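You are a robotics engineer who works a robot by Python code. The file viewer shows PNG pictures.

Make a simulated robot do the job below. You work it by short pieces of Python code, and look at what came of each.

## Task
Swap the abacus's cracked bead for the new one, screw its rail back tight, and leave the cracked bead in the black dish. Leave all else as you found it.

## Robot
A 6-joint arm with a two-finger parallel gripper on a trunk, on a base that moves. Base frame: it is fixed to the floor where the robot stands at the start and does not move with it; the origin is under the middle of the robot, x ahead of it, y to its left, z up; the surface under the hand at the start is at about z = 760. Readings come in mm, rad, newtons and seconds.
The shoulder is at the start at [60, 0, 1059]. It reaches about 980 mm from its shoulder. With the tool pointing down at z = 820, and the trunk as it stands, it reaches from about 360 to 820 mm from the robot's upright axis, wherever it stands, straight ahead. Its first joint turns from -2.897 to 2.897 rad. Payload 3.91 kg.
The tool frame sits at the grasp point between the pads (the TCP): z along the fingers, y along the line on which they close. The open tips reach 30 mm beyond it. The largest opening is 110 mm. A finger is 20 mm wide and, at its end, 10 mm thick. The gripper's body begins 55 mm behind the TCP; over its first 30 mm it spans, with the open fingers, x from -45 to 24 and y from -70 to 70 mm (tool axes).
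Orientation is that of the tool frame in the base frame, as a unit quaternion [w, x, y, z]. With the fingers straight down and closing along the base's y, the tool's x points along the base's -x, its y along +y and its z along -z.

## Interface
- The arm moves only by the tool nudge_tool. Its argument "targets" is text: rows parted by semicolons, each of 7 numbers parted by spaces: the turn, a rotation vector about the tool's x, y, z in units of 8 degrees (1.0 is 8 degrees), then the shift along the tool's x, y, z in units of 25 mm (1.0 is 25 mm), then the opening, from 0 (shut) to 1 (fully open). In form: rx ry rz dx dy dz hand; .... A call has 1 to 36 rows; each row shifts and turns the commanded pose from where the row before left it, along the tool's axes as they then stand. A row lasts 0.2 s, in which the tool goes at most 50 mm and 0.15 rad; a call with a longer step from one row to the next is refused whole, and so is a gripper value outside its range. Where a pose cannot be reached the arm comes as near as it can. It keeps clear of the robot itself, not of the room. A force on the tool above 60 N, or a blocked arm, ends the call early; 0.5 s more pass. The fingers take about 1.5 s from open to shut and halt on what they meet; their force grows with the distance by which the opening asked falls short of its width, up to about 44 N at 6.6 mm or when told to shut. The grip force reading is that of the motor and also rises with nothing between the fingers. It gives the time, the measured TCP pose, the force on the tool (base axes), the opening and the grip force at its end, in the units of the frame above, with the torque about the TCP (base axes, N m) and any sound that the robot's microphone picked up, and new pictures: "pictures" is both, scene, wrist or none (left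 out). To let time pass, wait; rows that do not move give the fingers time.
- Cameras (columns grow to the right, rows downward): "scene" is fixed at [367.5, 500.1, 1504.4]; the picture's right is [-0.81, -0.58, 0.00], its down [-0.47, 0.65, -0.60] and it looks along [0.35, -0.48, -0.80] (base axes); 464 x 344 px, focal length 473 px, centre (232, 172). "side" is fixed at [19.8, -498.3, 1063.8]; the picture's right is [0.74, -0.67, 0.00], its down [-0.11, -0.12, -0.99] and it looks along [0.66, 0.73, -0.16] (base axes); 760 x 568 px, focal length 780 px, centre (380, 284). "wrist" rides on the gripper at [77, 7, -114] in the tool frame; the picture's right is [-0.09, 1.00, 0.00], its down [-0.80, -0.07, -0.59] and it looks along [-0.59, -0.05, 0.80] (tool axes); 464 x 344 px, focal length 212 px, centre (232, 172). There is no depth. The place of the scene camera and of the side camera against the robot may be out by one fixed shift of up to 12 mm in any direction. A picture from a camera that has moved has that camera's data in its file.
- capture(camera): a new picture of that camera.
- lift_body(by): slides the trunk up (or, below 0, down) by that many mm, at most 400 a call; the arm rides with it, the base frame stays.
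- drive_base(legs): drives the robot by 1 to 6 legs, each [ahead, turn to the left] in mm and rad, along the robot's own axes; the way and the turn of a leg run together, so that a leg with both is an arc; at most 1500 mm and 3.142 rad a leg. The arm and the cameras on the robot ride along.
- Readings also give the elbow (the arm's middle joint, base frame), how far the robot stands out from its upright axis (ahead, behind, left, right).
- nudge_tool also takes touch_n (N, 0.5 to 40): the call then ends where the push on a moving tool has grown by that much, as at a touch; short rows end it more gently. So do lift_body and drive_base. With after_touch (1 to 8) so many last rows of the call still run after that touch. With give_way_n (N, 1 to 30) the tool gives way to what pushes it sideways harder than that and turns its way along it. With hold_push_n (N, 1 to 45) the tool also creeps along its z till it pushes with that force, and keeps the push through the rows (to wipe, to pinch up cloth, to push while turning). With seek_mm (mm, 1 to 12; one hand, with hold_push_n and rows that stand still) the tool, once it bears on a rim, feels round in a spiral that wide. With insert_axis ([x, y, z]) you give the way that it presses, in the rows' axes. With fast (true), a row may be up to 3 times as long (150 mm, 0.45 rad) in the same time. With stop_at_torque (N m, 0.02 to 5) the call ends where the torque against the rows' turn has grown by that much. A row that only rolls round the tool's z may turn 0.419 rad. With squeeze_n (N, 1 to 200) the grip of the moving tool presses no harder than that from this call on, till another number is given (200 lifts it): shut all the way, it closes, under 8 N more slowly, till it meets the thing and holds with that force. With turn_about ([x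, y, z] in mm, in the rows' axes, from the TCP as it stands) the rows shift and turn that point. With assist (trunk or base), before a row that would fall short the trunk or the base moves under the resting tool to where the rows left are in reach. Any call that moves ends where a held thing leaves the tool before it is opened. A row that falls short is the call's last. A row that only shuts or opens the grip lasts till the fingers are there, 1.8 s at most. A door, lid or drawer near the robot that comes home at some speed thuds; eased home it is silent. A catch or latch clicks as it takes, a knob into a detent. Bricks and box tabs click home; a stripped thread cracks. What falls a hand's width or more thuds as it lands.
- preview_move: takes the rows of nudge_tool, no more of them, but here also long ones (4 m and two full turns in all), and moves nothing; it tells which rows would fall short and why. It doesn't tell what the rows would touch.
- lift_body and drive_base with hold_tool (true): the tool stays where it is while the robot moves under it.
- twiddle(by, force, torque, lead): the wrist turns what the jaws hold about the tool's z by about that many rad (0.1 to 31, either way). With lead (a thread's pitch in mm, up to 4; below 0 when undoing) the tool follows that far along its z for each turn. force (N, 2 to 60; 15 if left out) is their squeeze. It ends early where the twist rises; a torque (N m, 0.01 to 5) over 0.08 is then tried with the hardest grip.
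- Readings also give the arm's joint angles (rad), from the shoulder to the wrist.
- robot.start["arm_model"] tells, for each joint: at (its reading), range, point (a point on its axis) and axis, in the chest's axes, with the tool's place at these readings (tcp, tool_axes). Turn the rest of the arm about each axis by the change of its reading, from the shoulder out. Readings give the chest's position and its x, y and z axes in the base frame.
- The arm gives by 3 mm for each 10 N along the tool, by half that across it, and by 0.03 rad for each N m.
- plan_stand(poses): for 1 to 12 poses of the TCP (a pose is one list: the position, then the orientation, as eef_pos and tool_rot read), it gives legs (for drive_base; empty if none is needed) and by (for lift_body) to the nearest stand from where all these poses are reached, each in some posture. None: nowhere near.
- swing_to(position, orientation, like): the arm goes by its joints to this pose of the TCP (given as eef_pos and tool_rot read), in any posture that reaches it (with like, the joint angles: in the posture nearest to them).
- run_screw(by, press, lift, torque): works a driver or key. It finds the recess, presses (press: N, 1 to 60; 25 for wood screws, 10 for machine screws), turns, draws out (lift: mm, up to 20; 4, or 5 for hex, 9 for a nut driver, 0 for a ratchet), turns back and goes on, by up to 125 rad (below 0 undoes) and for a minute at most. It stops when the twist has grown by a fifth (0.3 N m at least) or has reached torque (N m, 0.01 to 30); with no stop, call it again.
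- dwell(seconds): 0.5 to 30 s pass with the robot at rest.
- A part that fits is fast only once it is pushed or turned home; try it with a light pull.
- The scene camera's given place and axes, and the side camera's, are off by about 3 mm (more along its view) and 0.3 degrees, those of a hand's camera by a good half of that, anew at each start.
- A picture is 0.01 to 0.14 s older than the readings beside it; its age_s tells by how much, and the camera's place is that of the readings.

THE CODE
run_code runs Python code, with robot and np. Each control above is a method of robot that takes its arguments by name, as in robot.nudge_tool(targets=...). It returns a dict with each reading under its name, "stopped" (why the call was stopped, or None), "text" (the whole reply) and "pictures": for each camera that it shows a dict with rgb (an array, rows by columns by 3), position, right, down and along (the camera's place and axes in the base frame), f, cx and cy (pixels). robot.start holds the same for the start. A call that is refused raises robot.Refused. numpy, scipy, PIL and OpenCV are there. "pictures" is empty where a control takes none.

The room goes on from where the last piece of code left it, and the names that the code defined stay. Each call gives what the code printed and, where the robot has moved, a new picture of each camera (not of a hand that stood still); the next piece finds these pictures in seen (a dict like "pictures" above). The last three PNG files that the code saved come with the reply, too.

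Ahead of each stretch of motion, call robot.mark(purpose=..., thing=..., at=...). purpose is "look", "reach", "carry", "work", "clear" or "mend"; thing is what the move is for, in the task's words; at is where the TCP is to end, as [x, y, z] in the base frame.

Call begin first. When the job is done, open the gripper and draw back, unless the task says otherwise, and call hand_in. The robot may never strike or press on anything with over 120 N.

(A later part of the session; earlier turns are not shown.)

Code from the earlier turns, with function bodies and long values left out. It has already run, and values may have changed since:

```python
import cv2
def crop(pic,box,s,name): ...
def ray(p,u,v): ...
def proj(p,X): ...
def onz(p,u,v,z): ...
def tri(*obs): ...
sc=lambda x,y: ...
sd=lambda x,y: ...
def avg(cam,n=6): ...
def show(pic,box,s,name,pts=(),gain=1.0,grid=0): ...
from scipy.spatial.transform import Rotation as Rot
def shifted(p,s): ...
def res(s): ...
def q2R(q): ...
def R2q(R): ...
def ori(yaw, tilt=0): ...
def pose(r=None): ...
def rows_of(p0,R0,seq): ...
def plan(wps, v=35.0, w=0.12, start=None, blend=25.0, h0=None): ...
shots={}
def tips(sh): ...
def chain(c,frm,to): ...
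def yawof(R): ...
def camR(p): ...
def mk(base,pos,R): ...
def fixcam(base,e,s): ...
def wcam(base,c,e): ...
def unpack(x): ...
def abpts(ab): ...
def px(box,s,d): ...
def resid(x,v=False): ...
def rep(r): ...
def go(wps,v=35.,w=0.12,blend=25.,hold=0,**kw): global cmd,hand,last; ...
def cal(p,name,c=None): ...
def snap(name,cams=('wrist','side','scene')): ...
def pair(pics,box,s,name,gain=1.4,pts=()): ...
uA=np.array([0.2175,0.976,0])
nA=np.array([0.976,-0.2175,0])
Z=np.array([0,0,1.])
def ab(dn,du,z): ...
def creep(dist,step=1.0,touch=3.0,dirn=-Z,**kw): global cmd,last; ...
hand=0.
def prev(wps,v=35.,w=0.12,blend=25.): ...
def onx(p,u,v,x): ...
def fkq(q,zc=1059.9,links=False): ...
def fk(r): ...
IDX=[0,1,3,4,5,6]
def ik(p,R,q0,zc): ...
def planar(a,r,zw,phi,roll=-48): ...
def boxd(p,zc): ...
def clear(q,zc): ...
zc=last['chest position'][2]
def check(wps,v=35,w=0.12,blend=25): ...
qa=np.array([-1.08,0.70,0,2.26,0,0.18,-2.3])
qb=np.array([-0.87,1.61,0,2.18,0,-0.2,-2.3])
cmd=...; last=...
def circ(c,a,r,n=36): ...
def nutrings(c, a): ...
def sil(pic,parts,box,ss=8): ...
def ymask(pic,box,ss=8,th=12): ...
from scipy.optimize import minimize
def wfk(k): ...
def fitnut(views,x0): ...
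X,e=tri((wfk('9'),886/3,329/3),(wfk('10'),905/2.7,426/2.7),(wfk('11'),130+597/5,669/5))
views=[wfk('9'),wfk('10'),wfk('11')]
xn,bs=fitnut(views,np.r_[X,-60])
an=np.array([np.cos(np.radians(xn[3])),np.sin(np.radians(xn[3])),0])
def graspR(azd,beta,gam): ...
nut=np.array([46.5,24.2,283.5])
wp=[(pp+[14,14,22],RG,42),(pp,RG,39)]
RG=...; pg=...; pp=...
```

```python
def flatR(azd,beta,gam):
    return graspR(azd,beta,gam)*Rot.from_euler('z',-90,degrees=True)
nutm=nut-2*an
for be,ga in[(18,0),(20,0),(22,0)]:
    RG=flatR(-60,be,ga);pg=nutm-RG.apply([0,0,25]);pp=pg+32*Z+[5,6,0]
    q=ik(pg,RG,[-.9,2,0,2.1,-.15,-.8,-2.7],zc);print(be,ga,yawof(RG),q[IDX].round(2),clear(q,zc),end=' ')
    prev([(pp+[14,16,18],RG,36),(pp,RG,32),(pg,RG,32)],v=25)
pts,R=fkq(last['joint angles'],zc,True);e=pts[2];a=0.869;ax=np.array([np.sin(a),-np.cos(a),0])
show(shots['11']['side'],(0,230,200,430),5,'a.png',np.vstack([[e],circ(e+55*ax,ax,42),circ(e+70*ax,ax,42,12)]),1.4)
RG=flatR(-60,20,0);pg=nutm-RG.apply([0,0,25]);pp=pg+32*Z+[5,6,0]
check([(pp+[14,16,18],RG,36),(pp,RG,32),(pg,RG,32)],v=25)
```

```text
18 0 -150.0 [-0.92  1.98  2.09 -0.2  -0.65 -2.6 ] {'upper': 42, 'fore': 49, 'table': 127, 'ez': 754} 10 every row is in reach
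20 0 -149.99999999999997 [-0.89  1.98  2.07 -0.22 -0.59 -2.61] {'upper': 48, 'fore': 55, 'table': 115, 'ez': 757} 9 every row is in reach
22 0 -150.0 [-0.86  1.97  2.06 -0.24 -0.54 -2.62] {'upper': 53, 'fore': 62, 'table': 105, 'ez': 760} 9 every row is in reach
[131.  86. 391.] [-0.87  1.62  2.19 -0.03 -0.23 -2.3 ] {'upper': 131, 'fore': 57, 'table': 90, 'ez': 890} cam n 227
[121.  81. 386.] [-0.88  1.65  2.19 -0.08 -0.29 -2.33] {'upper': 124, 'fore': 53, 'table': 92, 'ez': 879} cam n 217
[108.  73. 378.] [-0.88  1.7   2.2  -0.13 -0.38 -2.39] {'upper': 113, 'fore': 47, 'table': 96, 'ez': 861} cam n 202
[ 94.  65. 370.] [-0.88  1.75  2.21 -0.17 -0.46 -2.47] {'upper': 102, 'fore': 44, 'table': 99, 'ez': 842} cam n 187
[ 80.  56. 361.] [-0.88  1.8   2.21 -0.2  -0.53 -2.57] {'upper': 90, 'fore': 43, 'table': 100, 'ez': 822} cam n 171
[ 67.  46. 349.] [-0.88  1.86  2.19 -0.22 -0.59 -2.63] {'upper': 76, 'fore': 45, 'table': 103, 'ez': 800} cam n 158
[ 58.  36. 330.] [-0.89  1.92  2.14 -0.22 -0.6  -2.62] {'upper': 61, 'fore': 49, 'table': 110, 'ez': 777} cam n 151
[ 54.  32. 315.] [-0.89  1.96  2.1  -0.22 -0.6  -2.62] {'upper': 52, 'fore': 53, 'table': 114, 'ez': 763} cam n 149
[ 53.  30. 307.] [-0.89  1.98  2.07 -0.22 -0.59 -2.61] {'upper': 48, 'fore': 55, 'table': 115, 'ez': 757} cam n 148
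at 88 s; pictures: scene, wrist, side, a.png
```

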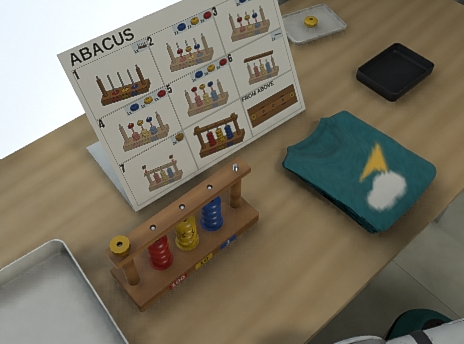

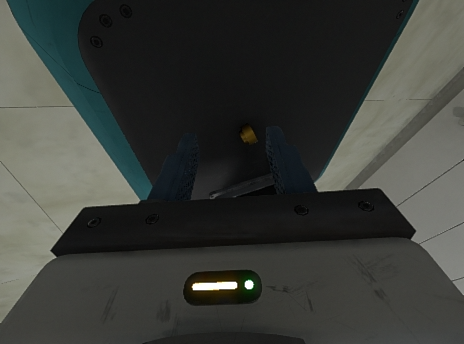

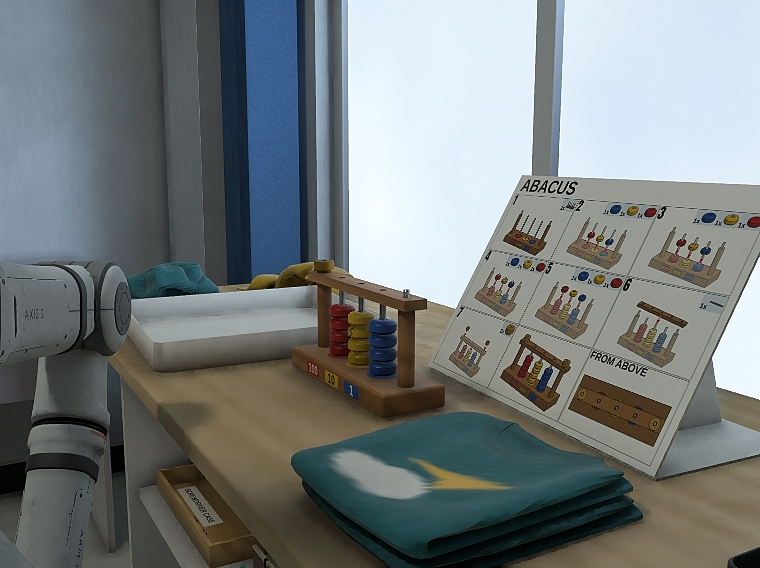

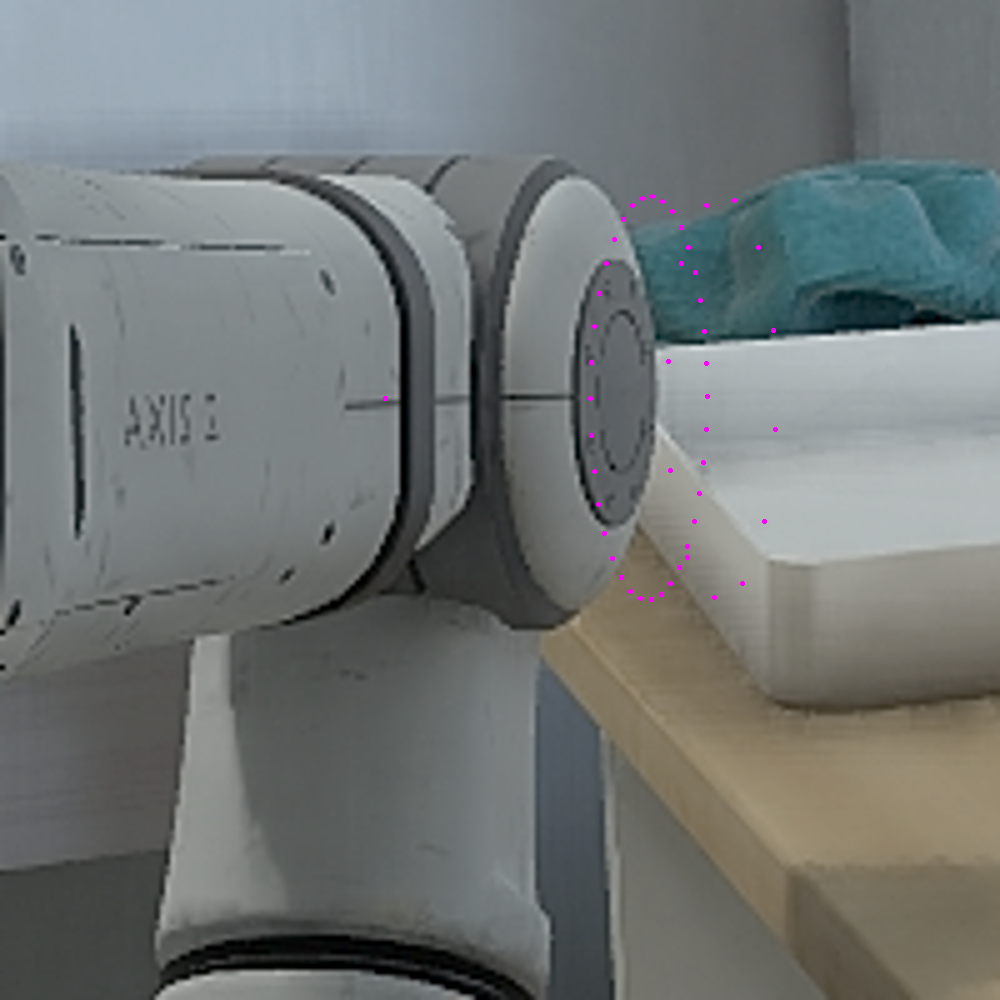

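```python
go([(pp+[14,16,18],RG,36),(pp,RG,32)],v=25);snap('12',('wrist',))
W=wfk('12');show(W,(180,80,290,190),9,'a.png',np.vstack(nutrings(nut,an))[::2],1.7)
```

```text
t 90.1 cmd [ 57.9  36.2 339. ] fk [ 59.8  35.9 338.9] read [58.4, 33.6, 338.5] yaw -149.94 z [-295.1 -168.2] F [-0.7, 0.0, -0.7] T [0.02, -0.02, 0.0] open 33.4 0.2 stop None trunk [-374.0, 236.0]
at 90 s; pictures: scene, wrist, side, a.png
```

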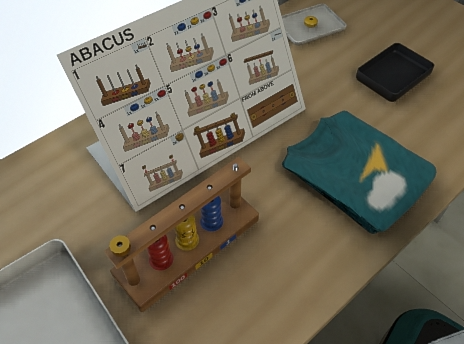

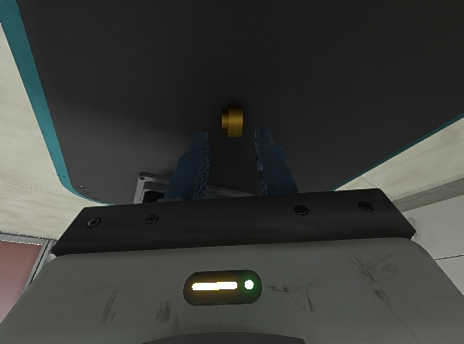

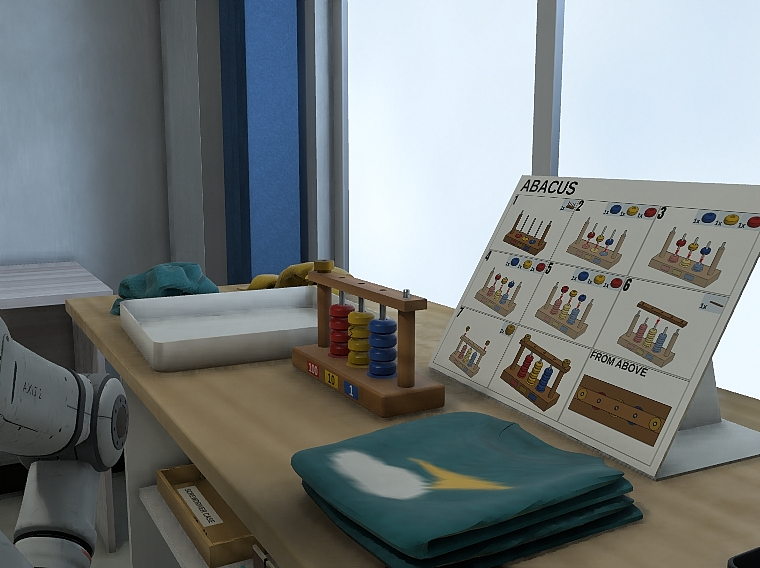

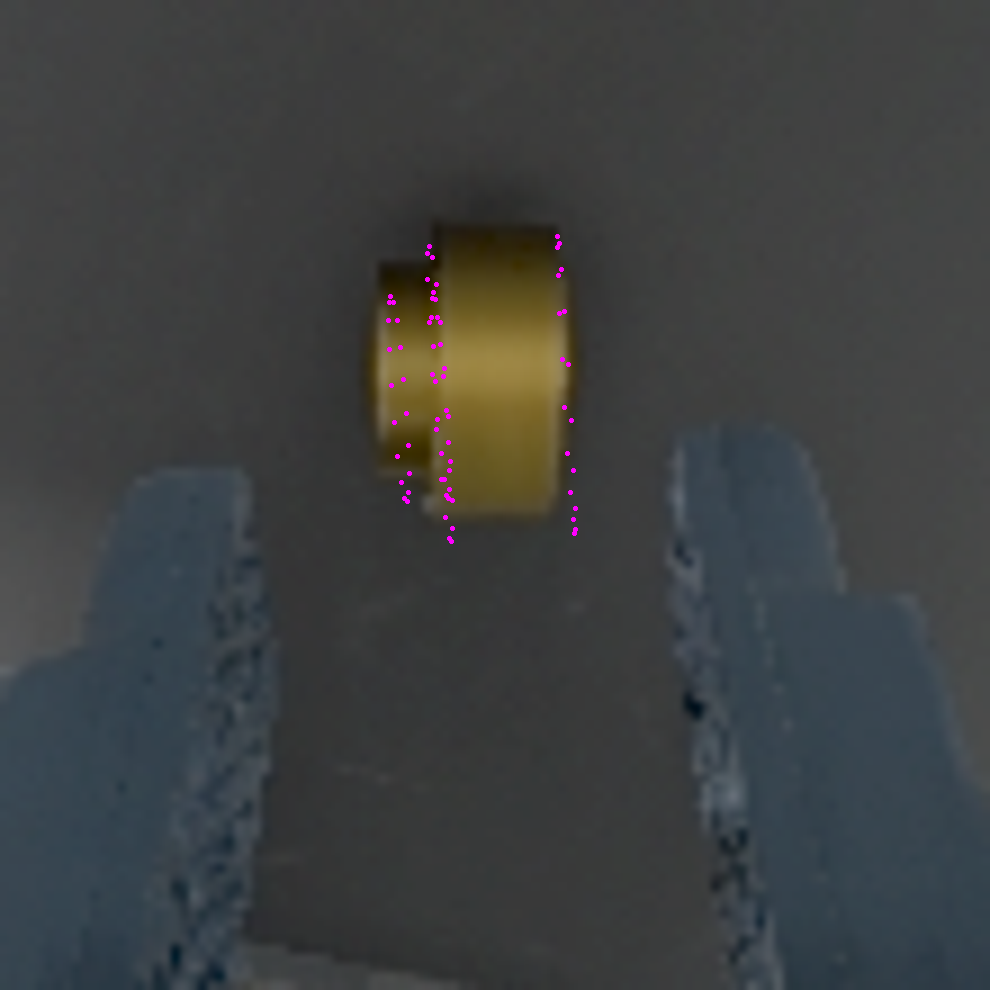

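```python
def grip(h,n=1,**kw):
    global last,hand,cmd
    last=robot.nudge_tool(targets=rows_of(*cmd,[(cmd[0],cmd[1],h)]*n),**kw);hand=h
    if last['stopped']: cmd=fk(last)
    rep(last);return last
RG=flatR(-63,19,0);pg=nutm+[0,1.8,0]-RG.apply([0,0,25])
go([(pg,RG,33)],v=12)
if not last['stopped']:
    snap('13',('wrist',));grip(0,3,squeeze_n=30);snap('14',('wrist',))
    pair([shots['13']['wrist'],shots['14']['wrist']],(190,110,280,200),7,'a.png',1.7)
```

```text
t 91.5 cmd [ 52.8  31.4 307.1] fk [ 53.3  30.7 306.1] read [52.5, 31.1, 305.6] yaw -152.89 z [-291.1 -146.7] F [0.0, -0.4, -0.1] T [0.0, 0.0, 0.0] open 33.4 0.0 stop None trunk [-374.0, 236.0]
t 93.1 cmd [ 52.8  31.4 307.1] fk [ 53.4  31.1 306.8] read [52.5, 31.4, 307.5] yaw -152.92 z [-292.1 -146. ] F [-0.9, 0.4, 0.8] T [0.01, 0.0, -0.01] open 15.8 27.3 stop None trunk [-374.0, 236.0]
    {'mean force': [-0.16, -0.2, 0.06]}
at 93 s; pictures: scene, wrist, side, a.png
```

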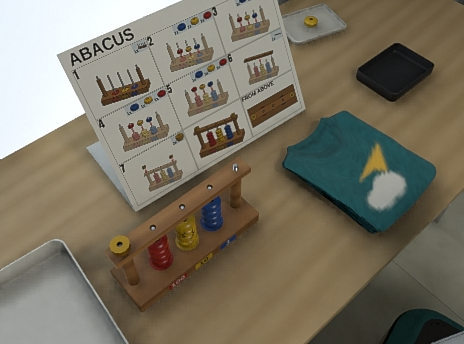

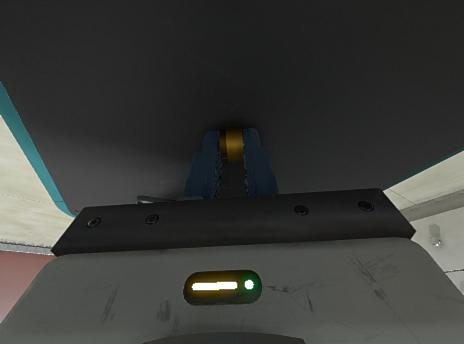

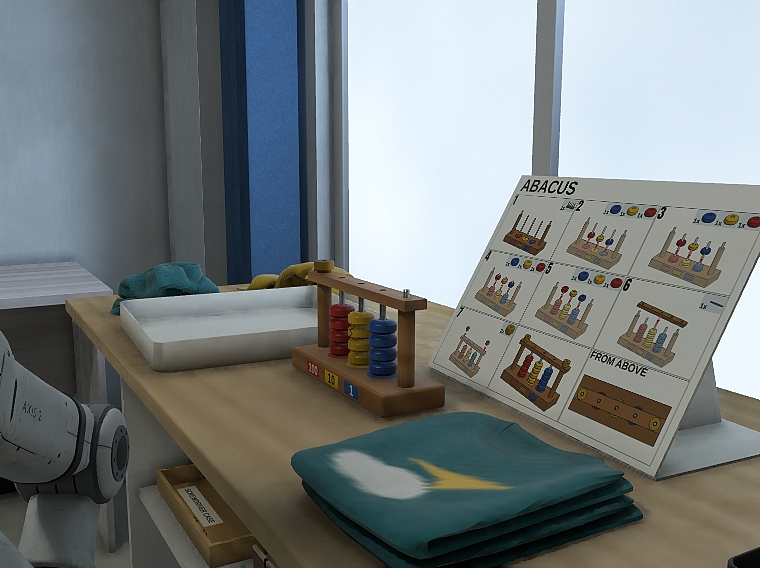

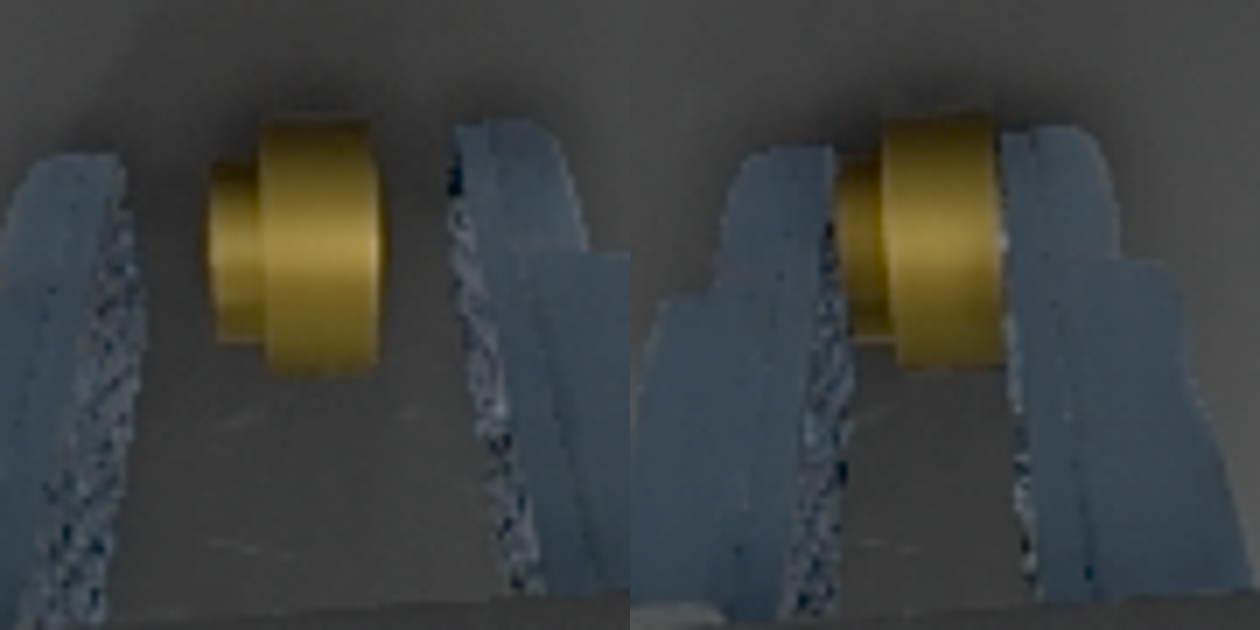

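```python
def held(lo,hi):
    assert not last['stopped'] and lo<last['opening']<hi, 'check grip'
wp=[(pp,RG,0),(pp+[14,16,18],RG,0),(*fkq(qb,zc),0)]
assert prev(wp,v=20);go(wp,v=20);held(14,17)
p,R=fkq(qa,zc)
last=robot.swing_to(position=[float(x) for x in p],orientation=R2q(R),like=[float(x) for x in qa]);cmd=(p,R);rep(last);held(14,17)
ZT=765.
Rrim=ori(167.45,-11);nrim=ab(-125,-20,ZT+13.6);prim=nrim-Rrim.apply([1,0,24.3])
wp=[([262,305,800],ori(190),0),([275,290,860],ori(185),0),(prim+[-40,10,55],ori(170,-10),0),(prim+30*Z,Rrim,0),(prim+4*Z,Rrim,0)]
check(wp,v=30,blend=20);prev(wp,v=30,blend=20)
```

```text
10 every row is in reach
t 95.5 cmd [135.4  88.6 393.5] fk [135.9  89.5 393.3] read [134.6, 88.7, 393.3] yaw -175.09 z [-277.7 -332.8] F [0.5, -1.0, -0.7] T [0.01, -0.02, -0.01] open 15.8 27.2 stop None trunk [-374.0, 236.0]
t 98.2 cmd [244.8 344.8 668.9] fk [245.3 345.2 669.2] read [245.9, 344.4, 668.9] yaw -166.16 z [-0.6 -0.1] F [0.9, -1.0, -0.8] T [-0.01, -0.03, -0.03] open 15.8 26.6 stop None trunk [-374.0, 236.0]
[246. 342. 678.] [-1.07  0.67  2.27  0.    0.2  -2.3 ] {'upper': 160, 'fore': 164, 'table': 197, 'ez': 1239} cam n 259
[249. 336. 697.] [-1.06  0.62  2.29  0.    0.23 -2.31] {'upper': 160, 'fore': 173, 'table': 198, 'ez': 1254} cam n 263
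[252. 328. 726.] [-1.04  0.54  2.31  0.    0.29 -2.31] {'upper': 160, 'fore': 190, 'table': 201, 'ez': 1274} cam n 269
[256. 319. 754.] [-1.02  0.45  2.33  0.    0.36 -2.32] {'upper': 160, 'fore': 209, 'table': 205, 'ez': 1292} cam n 275
[260. 310. 783.] [-1.    0.37  2.34  0.    0.43 -2.32] {'upper': 160, 'fore': 231, 'table': 211, 'ez': 1308} cam n 281
[264. 302. 811.] [-0.98  0.29  2.34  0.    0.51 -2.32] {'upper': 160, 'fore': 255, 'table': 217, 'ez': 1321} cam n 288
[271. 295. 839.] [-0.95  0.22  2.33  0.    0.59 -2.31] {'upper': 160, 'fore': 281, 'table': 224, 'ez': 1331} cam n 297
[285. 289. 858.] [-0.91  0.19  2.31 -0.01  0.64 -2.3 ] {'upper': 160, 'fore': 301, 'table': 226, 'ez': 1335} cam n 312
[313. 283. 859.] [-0.86  0.2   2.28 -0.04  0.64 -2.29] {'upper': 160, 'fore': 311, 'table': 217, 'ez': 1333} cam n 338
[342. 278. 859.] [-0.8   0.23  2.24 -0.08  0.63 -2.28] {'upper': 160, 'fore': 320, 'table': 206, 'ez': 1330} cam n 366
[371. 272. 859.] [-0.75  0.26  2.2  -0.11  0.63 -2.27] {'upper': 160, 'fore': 332, 'table': 194, 'ez': 1326} cam n 393
[401. 267. 858.] [-0.7   0.29  2.15 -0.14  0.63 -2.25] {'upper': 160, 'fore': 345, 'table': 182, 'ez': 1322} cam n 420
[430. 262. 858.] [-0.66  0.32  2.11 -0.17  0.62 -2.23] {'upper': 160, 'fore': 358, 'table': 169, 'ez': 1317} cam n 447
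[460. 256. 857.] [-0.62  0.36  2.05 -0.2   0.62 -2.21] {'upper': 160, 'fore': 373, 'table': 155, 'ez': 1311} cam n 474
[487. 250. 850.] [-0.58  0.41  2.01 -0.22  0.61 -2.2 ] {'upper': 160, 'fore': 384, 'table': 139, 'ez': 1302} cam n 499
[509. 245. 833.] [-0.55  0.46  1.97 -0.24  0.58 -2.18] {'upper': 160, 'fore': 386, 'table': 121, 'ez': 1290} cam n 520
[515. 243. 816.] [-0.54  0.5   1.96 -0.25  0.55 -2.17] {'upper': 160, 'fore': 380, 'table': 110, 'ez': 1282} cam n 526
[515. 243. 806.] [-0.54  0.52  1.97 -0.26  0.53 -2.16] {'upper': 160, 'fore': 375, 'table': 106, 'ez': 1278} cam n 526
18 every row is in reach
at 98 s; pictures: scene, wrist, side
```

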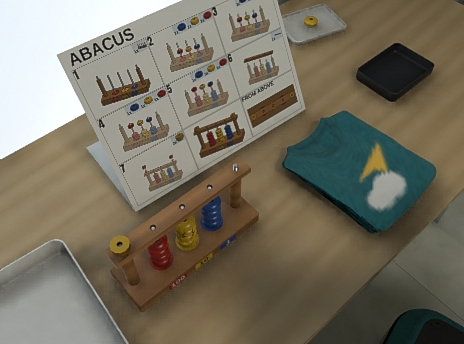

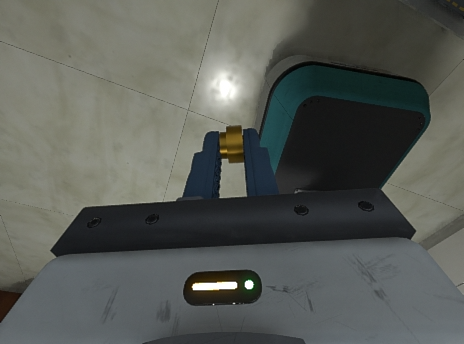

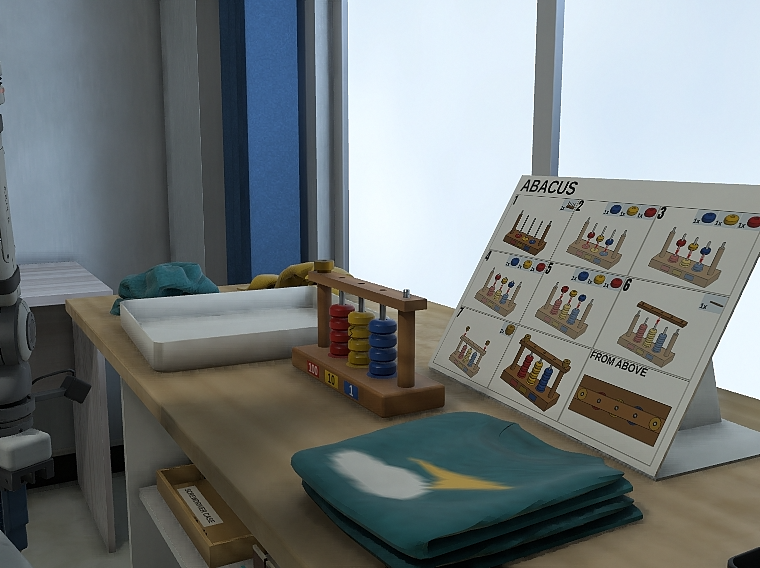

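```python
go(wp,v=30,blend=20);held(14,17)
creep(8,0.7,2.5);snap('15')
uv=proj(shots['15']['side'],nrim).astype(int);bx=(uv[0]-40,uv[1]-45,uv[0]+40,uv[1]+30)
show(shots['15']['side'],bx,10,'a.png',gain=1.4)
```

```text
t 102.2 cmd [515.1 243.4 806.3] fk [515.3 244.4 806.5] read [513.7, 243.7, 806.5] yaw 167.84 z [185.5 -40.1] F [0.3, 0.6, -1.7] T [0.0, 0.0, 0.0] open 15.8 26.8 stop None trunk [-374.0, 236.0]
t 104.6 cmd [515.1 243.4 798.3] fk [515.  243.1 798.6] read [515.0, 244.4, 798.7] yaw 167.67 z [183.4 -41.7] F [-0.8, -0.5, -0.9] T [-0.02, 0.0, 0.0] open 15.8 26.9 stop None trunk [-374.0, 236.0]
at 105 s; pictures: scene, wrist, side, a.png
```

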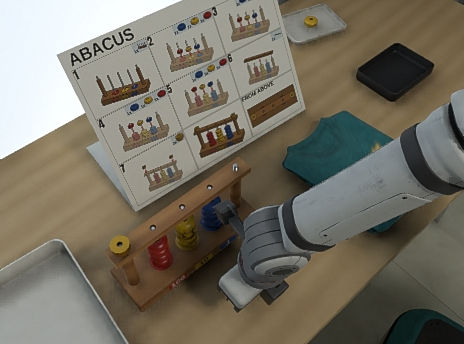

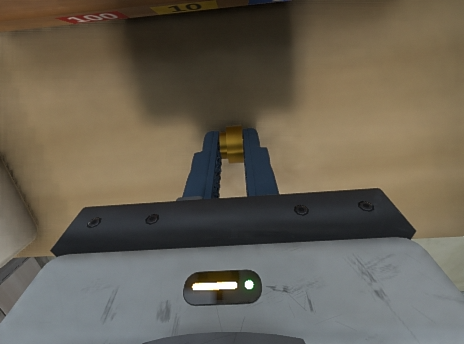

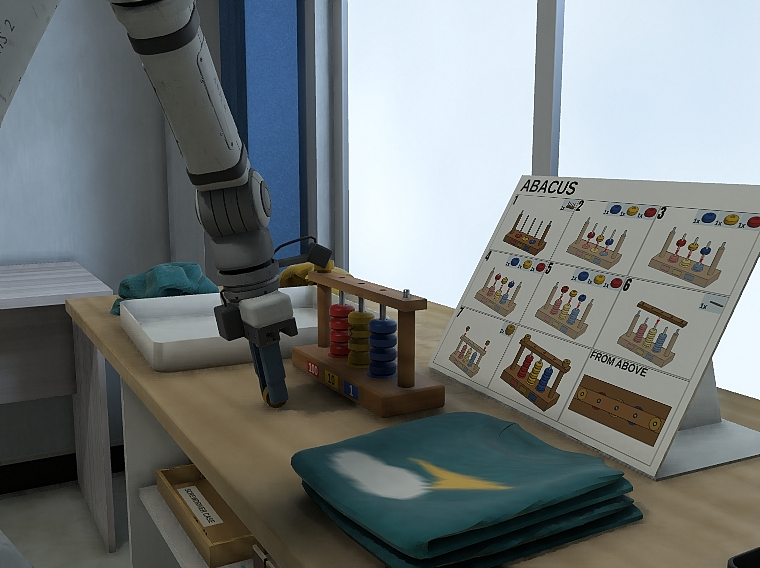

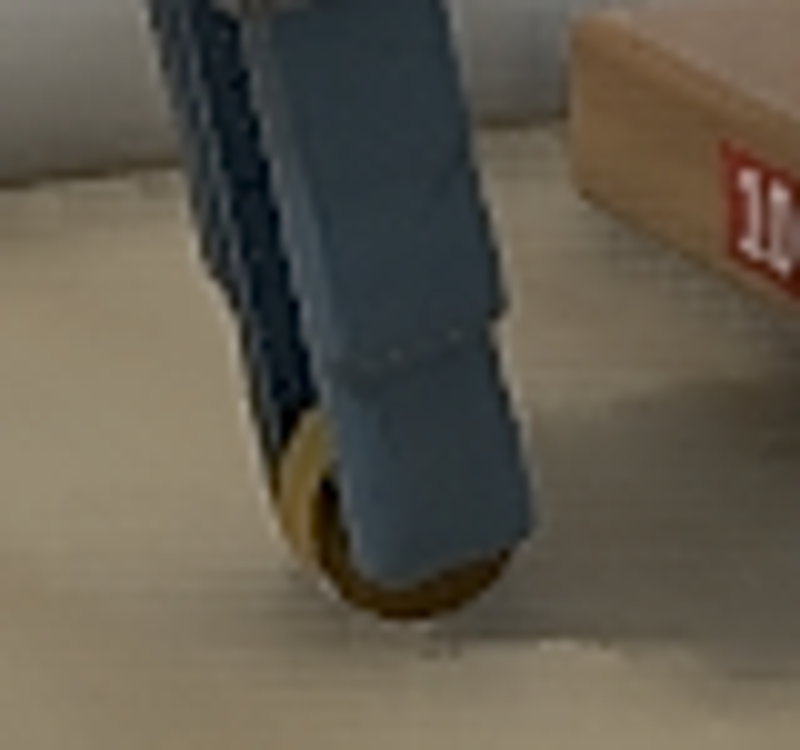

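```python
creep(5,0.5,2.5);snap('16')
pair([shots['15']['side'],shots['16']['side']],bx,8,'a.png')
pair([shots['15']['wrist'],shots['16']['wrist']],(190,110,280,200),7,'b.png',1.3)
```

```text
t 106.0 cmd [515.2 243.1 797.7] fk [515.2 243.1 797.7] read [515.0, 244.4, 798.6] yaw 167.78 z [183.8 -42. ] F [0.0, 0.5, 0.6] T [-0.03, 0.01, 0.0] open 15.8 26.6 stop stopped in row 4: the force on the tool changed by as much as was asked; the commanded pose now lies on the row's line, as far along as the tool got trunk [-375.0, 235.0]
    {'stopped in row 4': "the force on the tool changed by as much as was asked; the commanded pose now lies on the row's line, as far along as the tool got"}
at 106 s; pictures: scene, wrist, side, a.png, b.png
```

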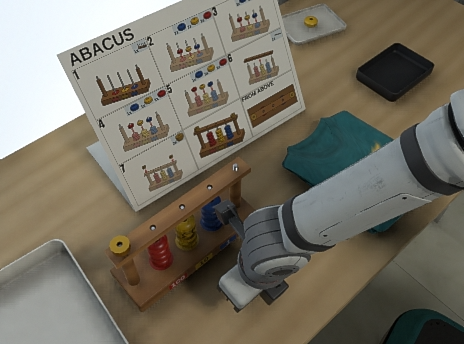

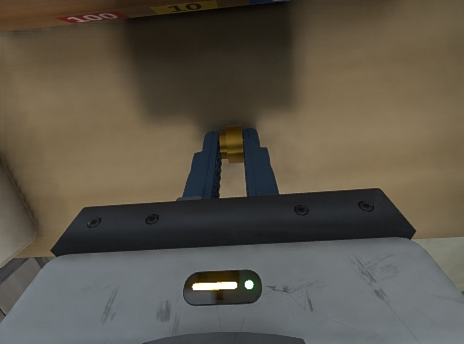

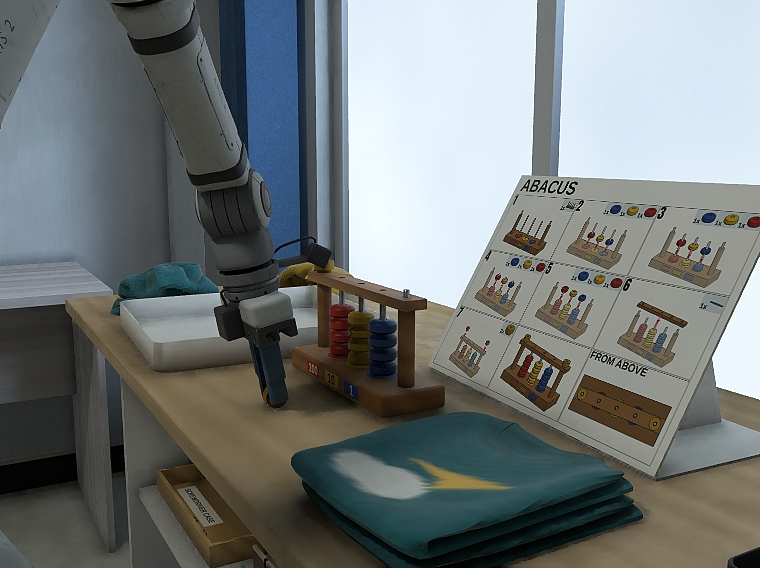

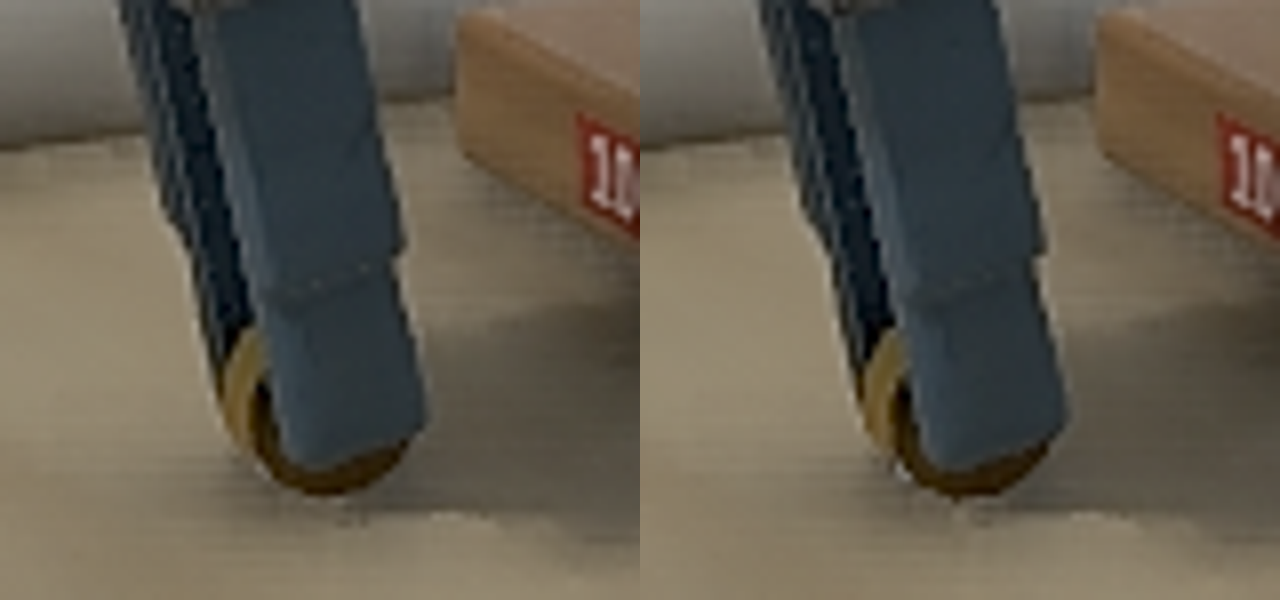

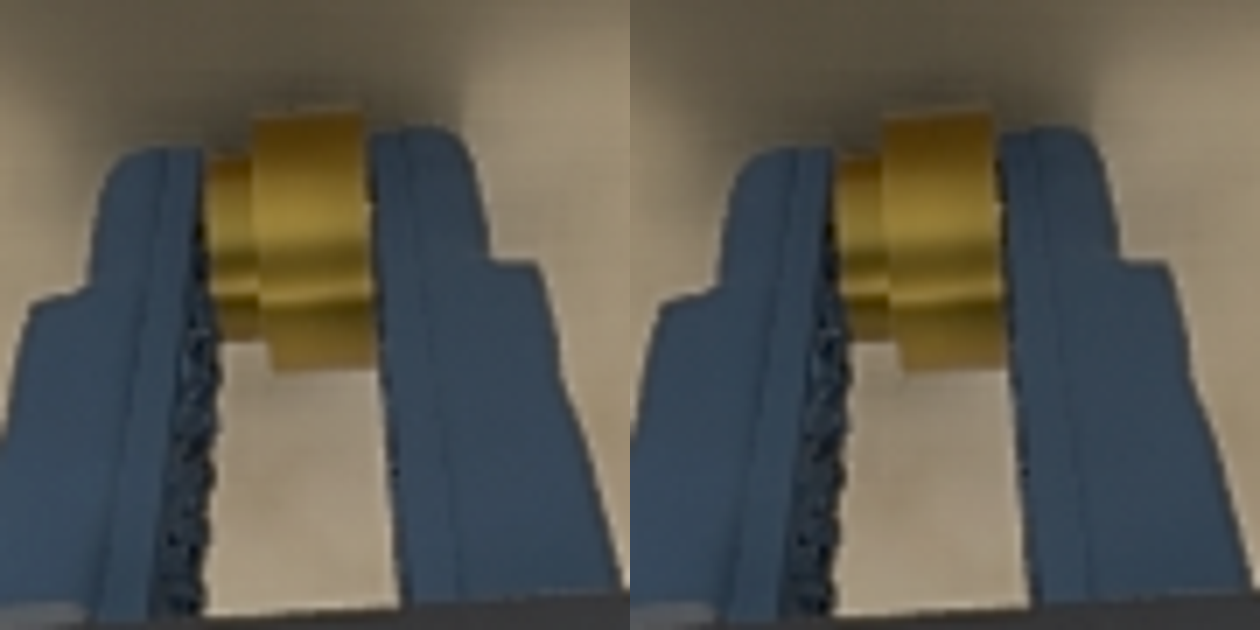

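```python
ZT=760.
nb=cmd[0]+cmd[1].apply([1,2,24.3]);print(nb)
grip(42);snap('17',('wrist','side'))
pair([shots['16']['wrist'],shots['17']['wrist']],(190,110,280,200),7,'b.png',1.3)
m=ymask(shots['17']['wrist'],(215,120,250,170),1,70);print(m.sum())
```

```text
[520.209 239.897 773.982]
t 106.7 cmd [515.2 243.1 797.7] fk [515.2 243.1 797.7] read [515.1, 244.4, 798.3] yaw 167.78 z [183.8 -42. ] F [0.4, -0.2, -0.4] T [-0.01, -0.02, 0.03] open 42.1 0.0 stop None trunk [-375.0, 235.0]
    {'mean force': [0.25, -0.03, 0.11]}
342.0
at 107 s; pictures: scene, wrist, side, b.png
```

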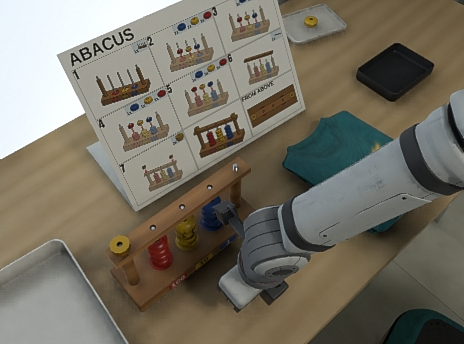

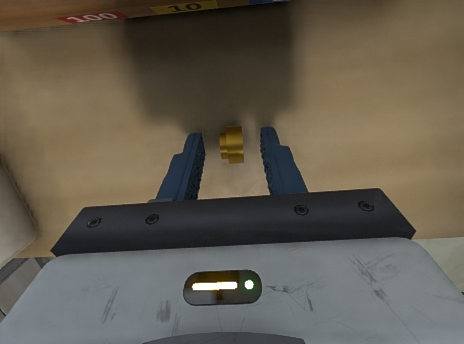

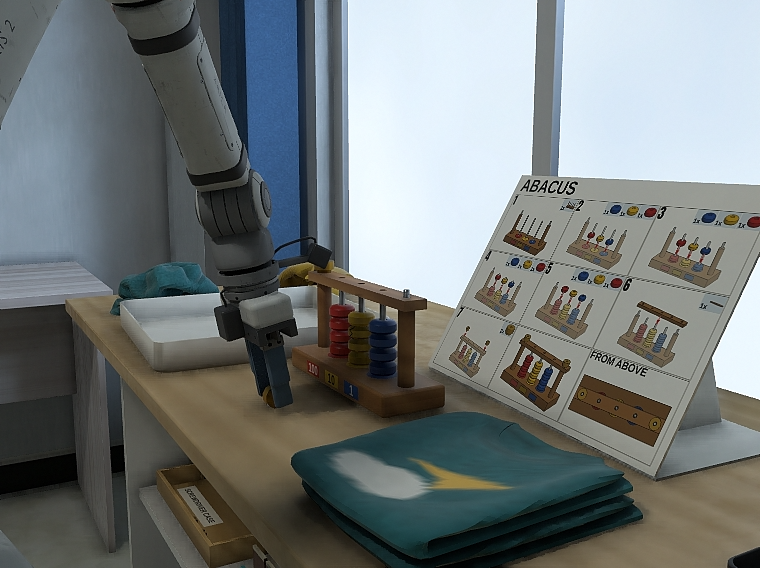

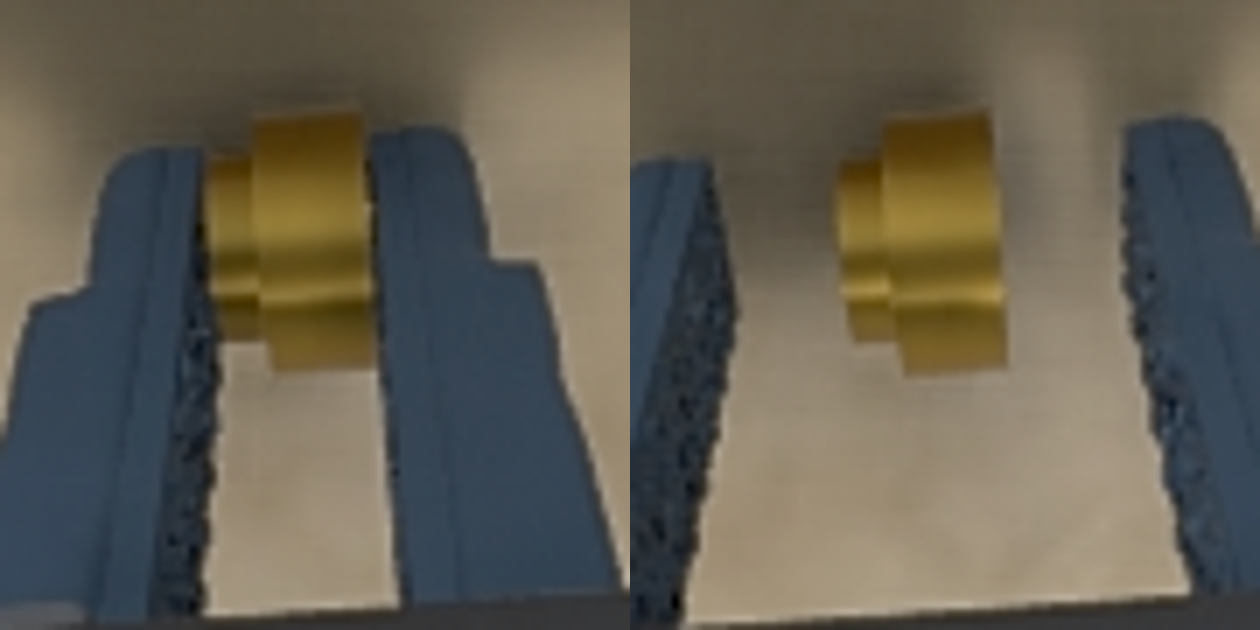

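```python
def at(X,R,off): return np.array(X,float)-R.apply(off)
nb=np.array([520.0,239.9,773.7]);RP=ori(77.7,42);offP=[-2,0,26.2]
R1=ori(160,-8);R2=ori(120,12)
wp=[(at(nb+32*Z,R1,offP),R1,44),(at(nb+42*Z-8*uA,R2,offP),R2,44),(at(nb+30*Z-20*uA,RP,offP),RP,44),(at(nb+18*Z-14*uA,RP,offP),RP,44)]
assert prev(wp+[(at(nb,RP,offP),RP,44)],v=22,blend=10)
go(wp,v=22,blend=10);snap('18',('wrist','side'))
rg=np.vstack(nutrings(nb,-uA))[::2]
show(wfk('18'),(180,90,290,190),9,'a.png',rg,1.3);show(shots['18']['side'],bx,10,'b.png',rg,1.3)
```

```text
20 every row is in reach
t 110.9 cmd [512.9 207.7 809.8] fk [513.6 207.5 809.5] read [513.1, 209.3, 809.9] yaw 77.57 z [146.3 651.9] F [-0.5, 0.9, 0.4] T [0.0, -0.03, 0.02] open 44.9 0.1 stop None trunk [-375.0, 235.0]
at 111 s; pictures: scene, wrist, side, a.png, b.png
```

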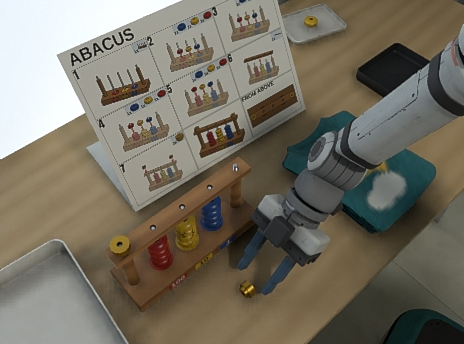

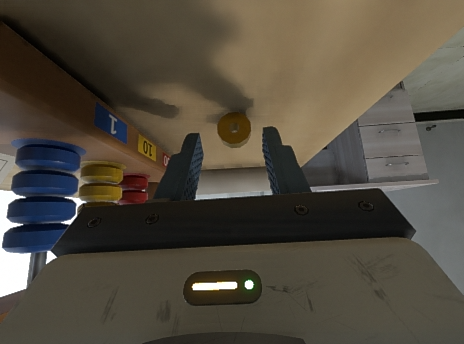

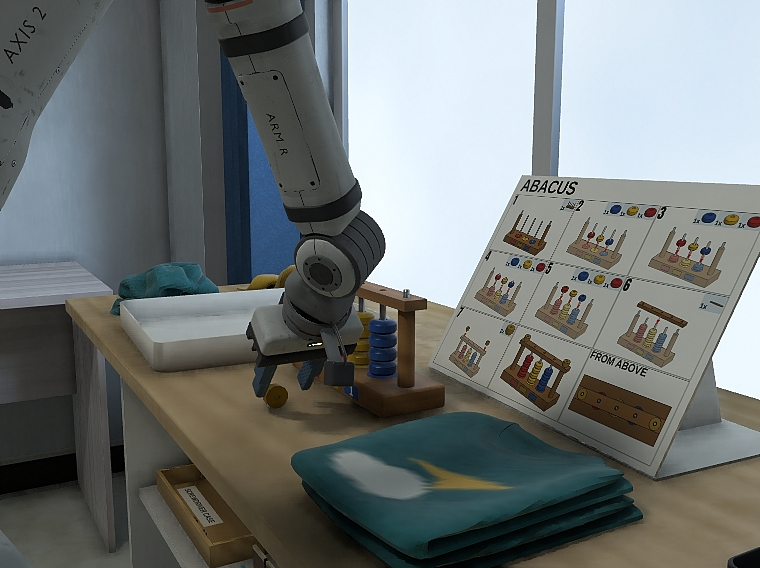

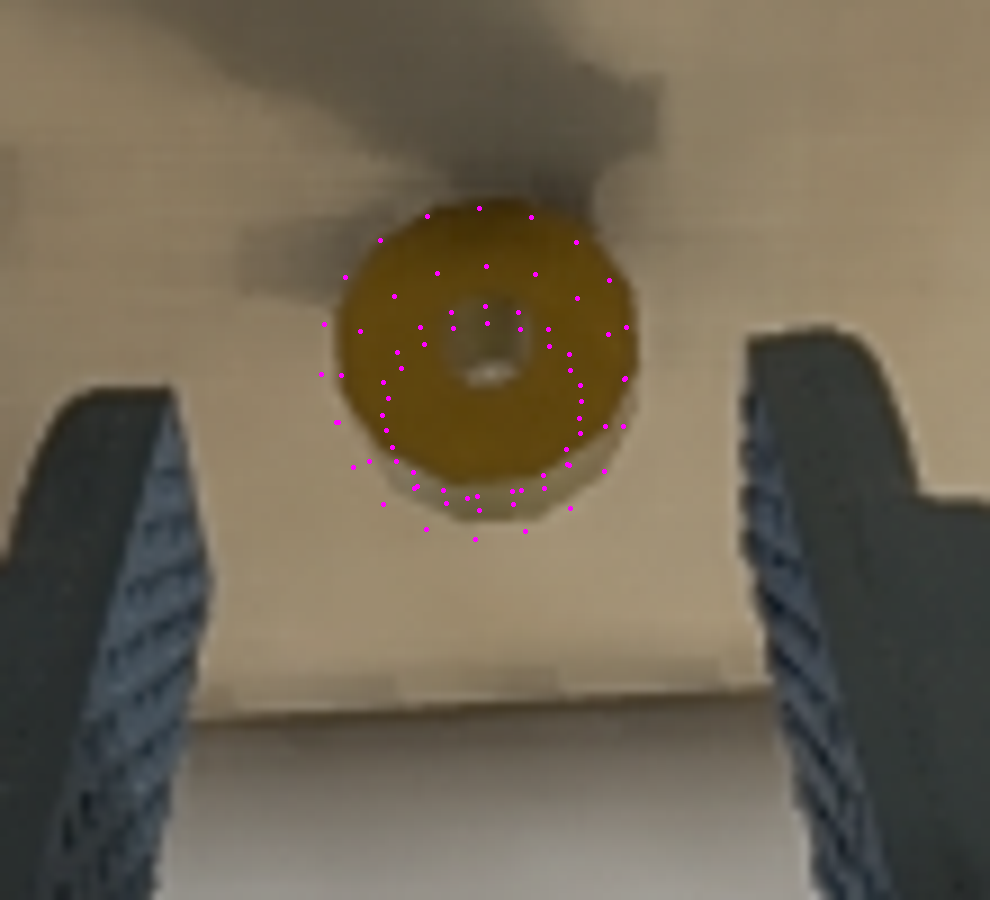

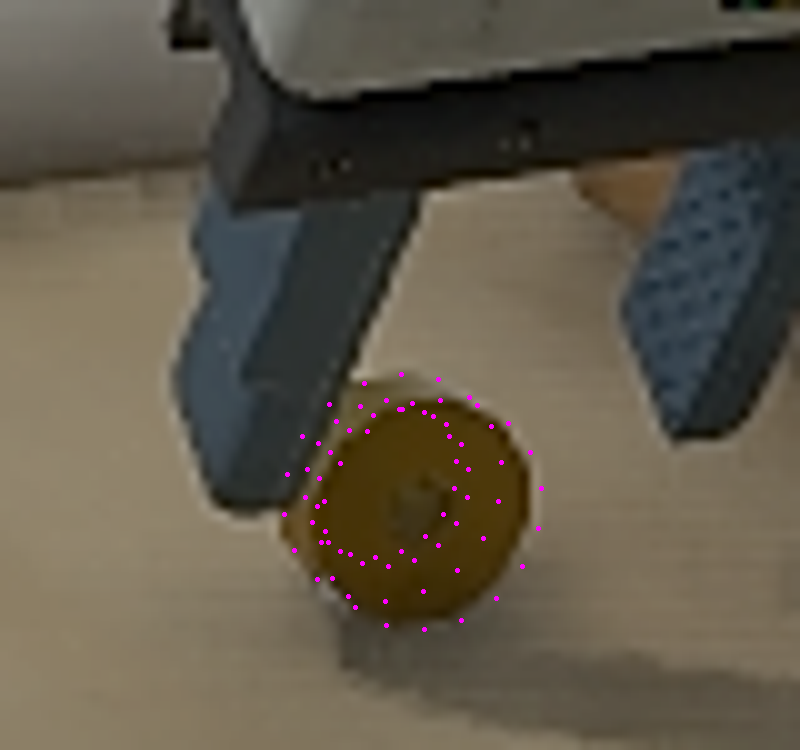

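```python
nb2=nb-1.5*nA-0.5*Z
go([(at(nb2,RP,offP),RP,44)],v=12);snap('19',('wrist','side'))
grip(0,3,squeeze_n=22);snap('20',('wrist','side'))
pair([shots['19']['wrist'],shots['20']['wrist']],(190,110,280,200),7,'a.png',1.5)
pair([shots['19']['side'],shots['20']['side']],bx,8,'b.png')
```

```text
t 112.0 cmd [514.5 221.6 791.3] fk [515.1 220.5 790.6] read [514.7, 221.6, 791.3] yaw 77.58 z [145.8 651.6] F [-0.2, -0.1, 0.0] T [0.01, -0.01, 0.02] open 44.9 0.0 stop None trunk [-375.0, 235.0]
t 113.8 cmd [514.5 221.6 791.3] fk [515.5 221.4 790.4] read [515.1, 222.2, 791.1] yaw 77.52 z [143.5 655.1] F [0.1, 0.1, -0.4] T [0.0, -0.04, -0.02] open 26.5 20.9 stop None trunk [-375.0, 235.0]
    {'mean force': [0.03, -0.19, 0.31]}
at 114 s; pictures: scene, wrist, side, a.png, b.png
```

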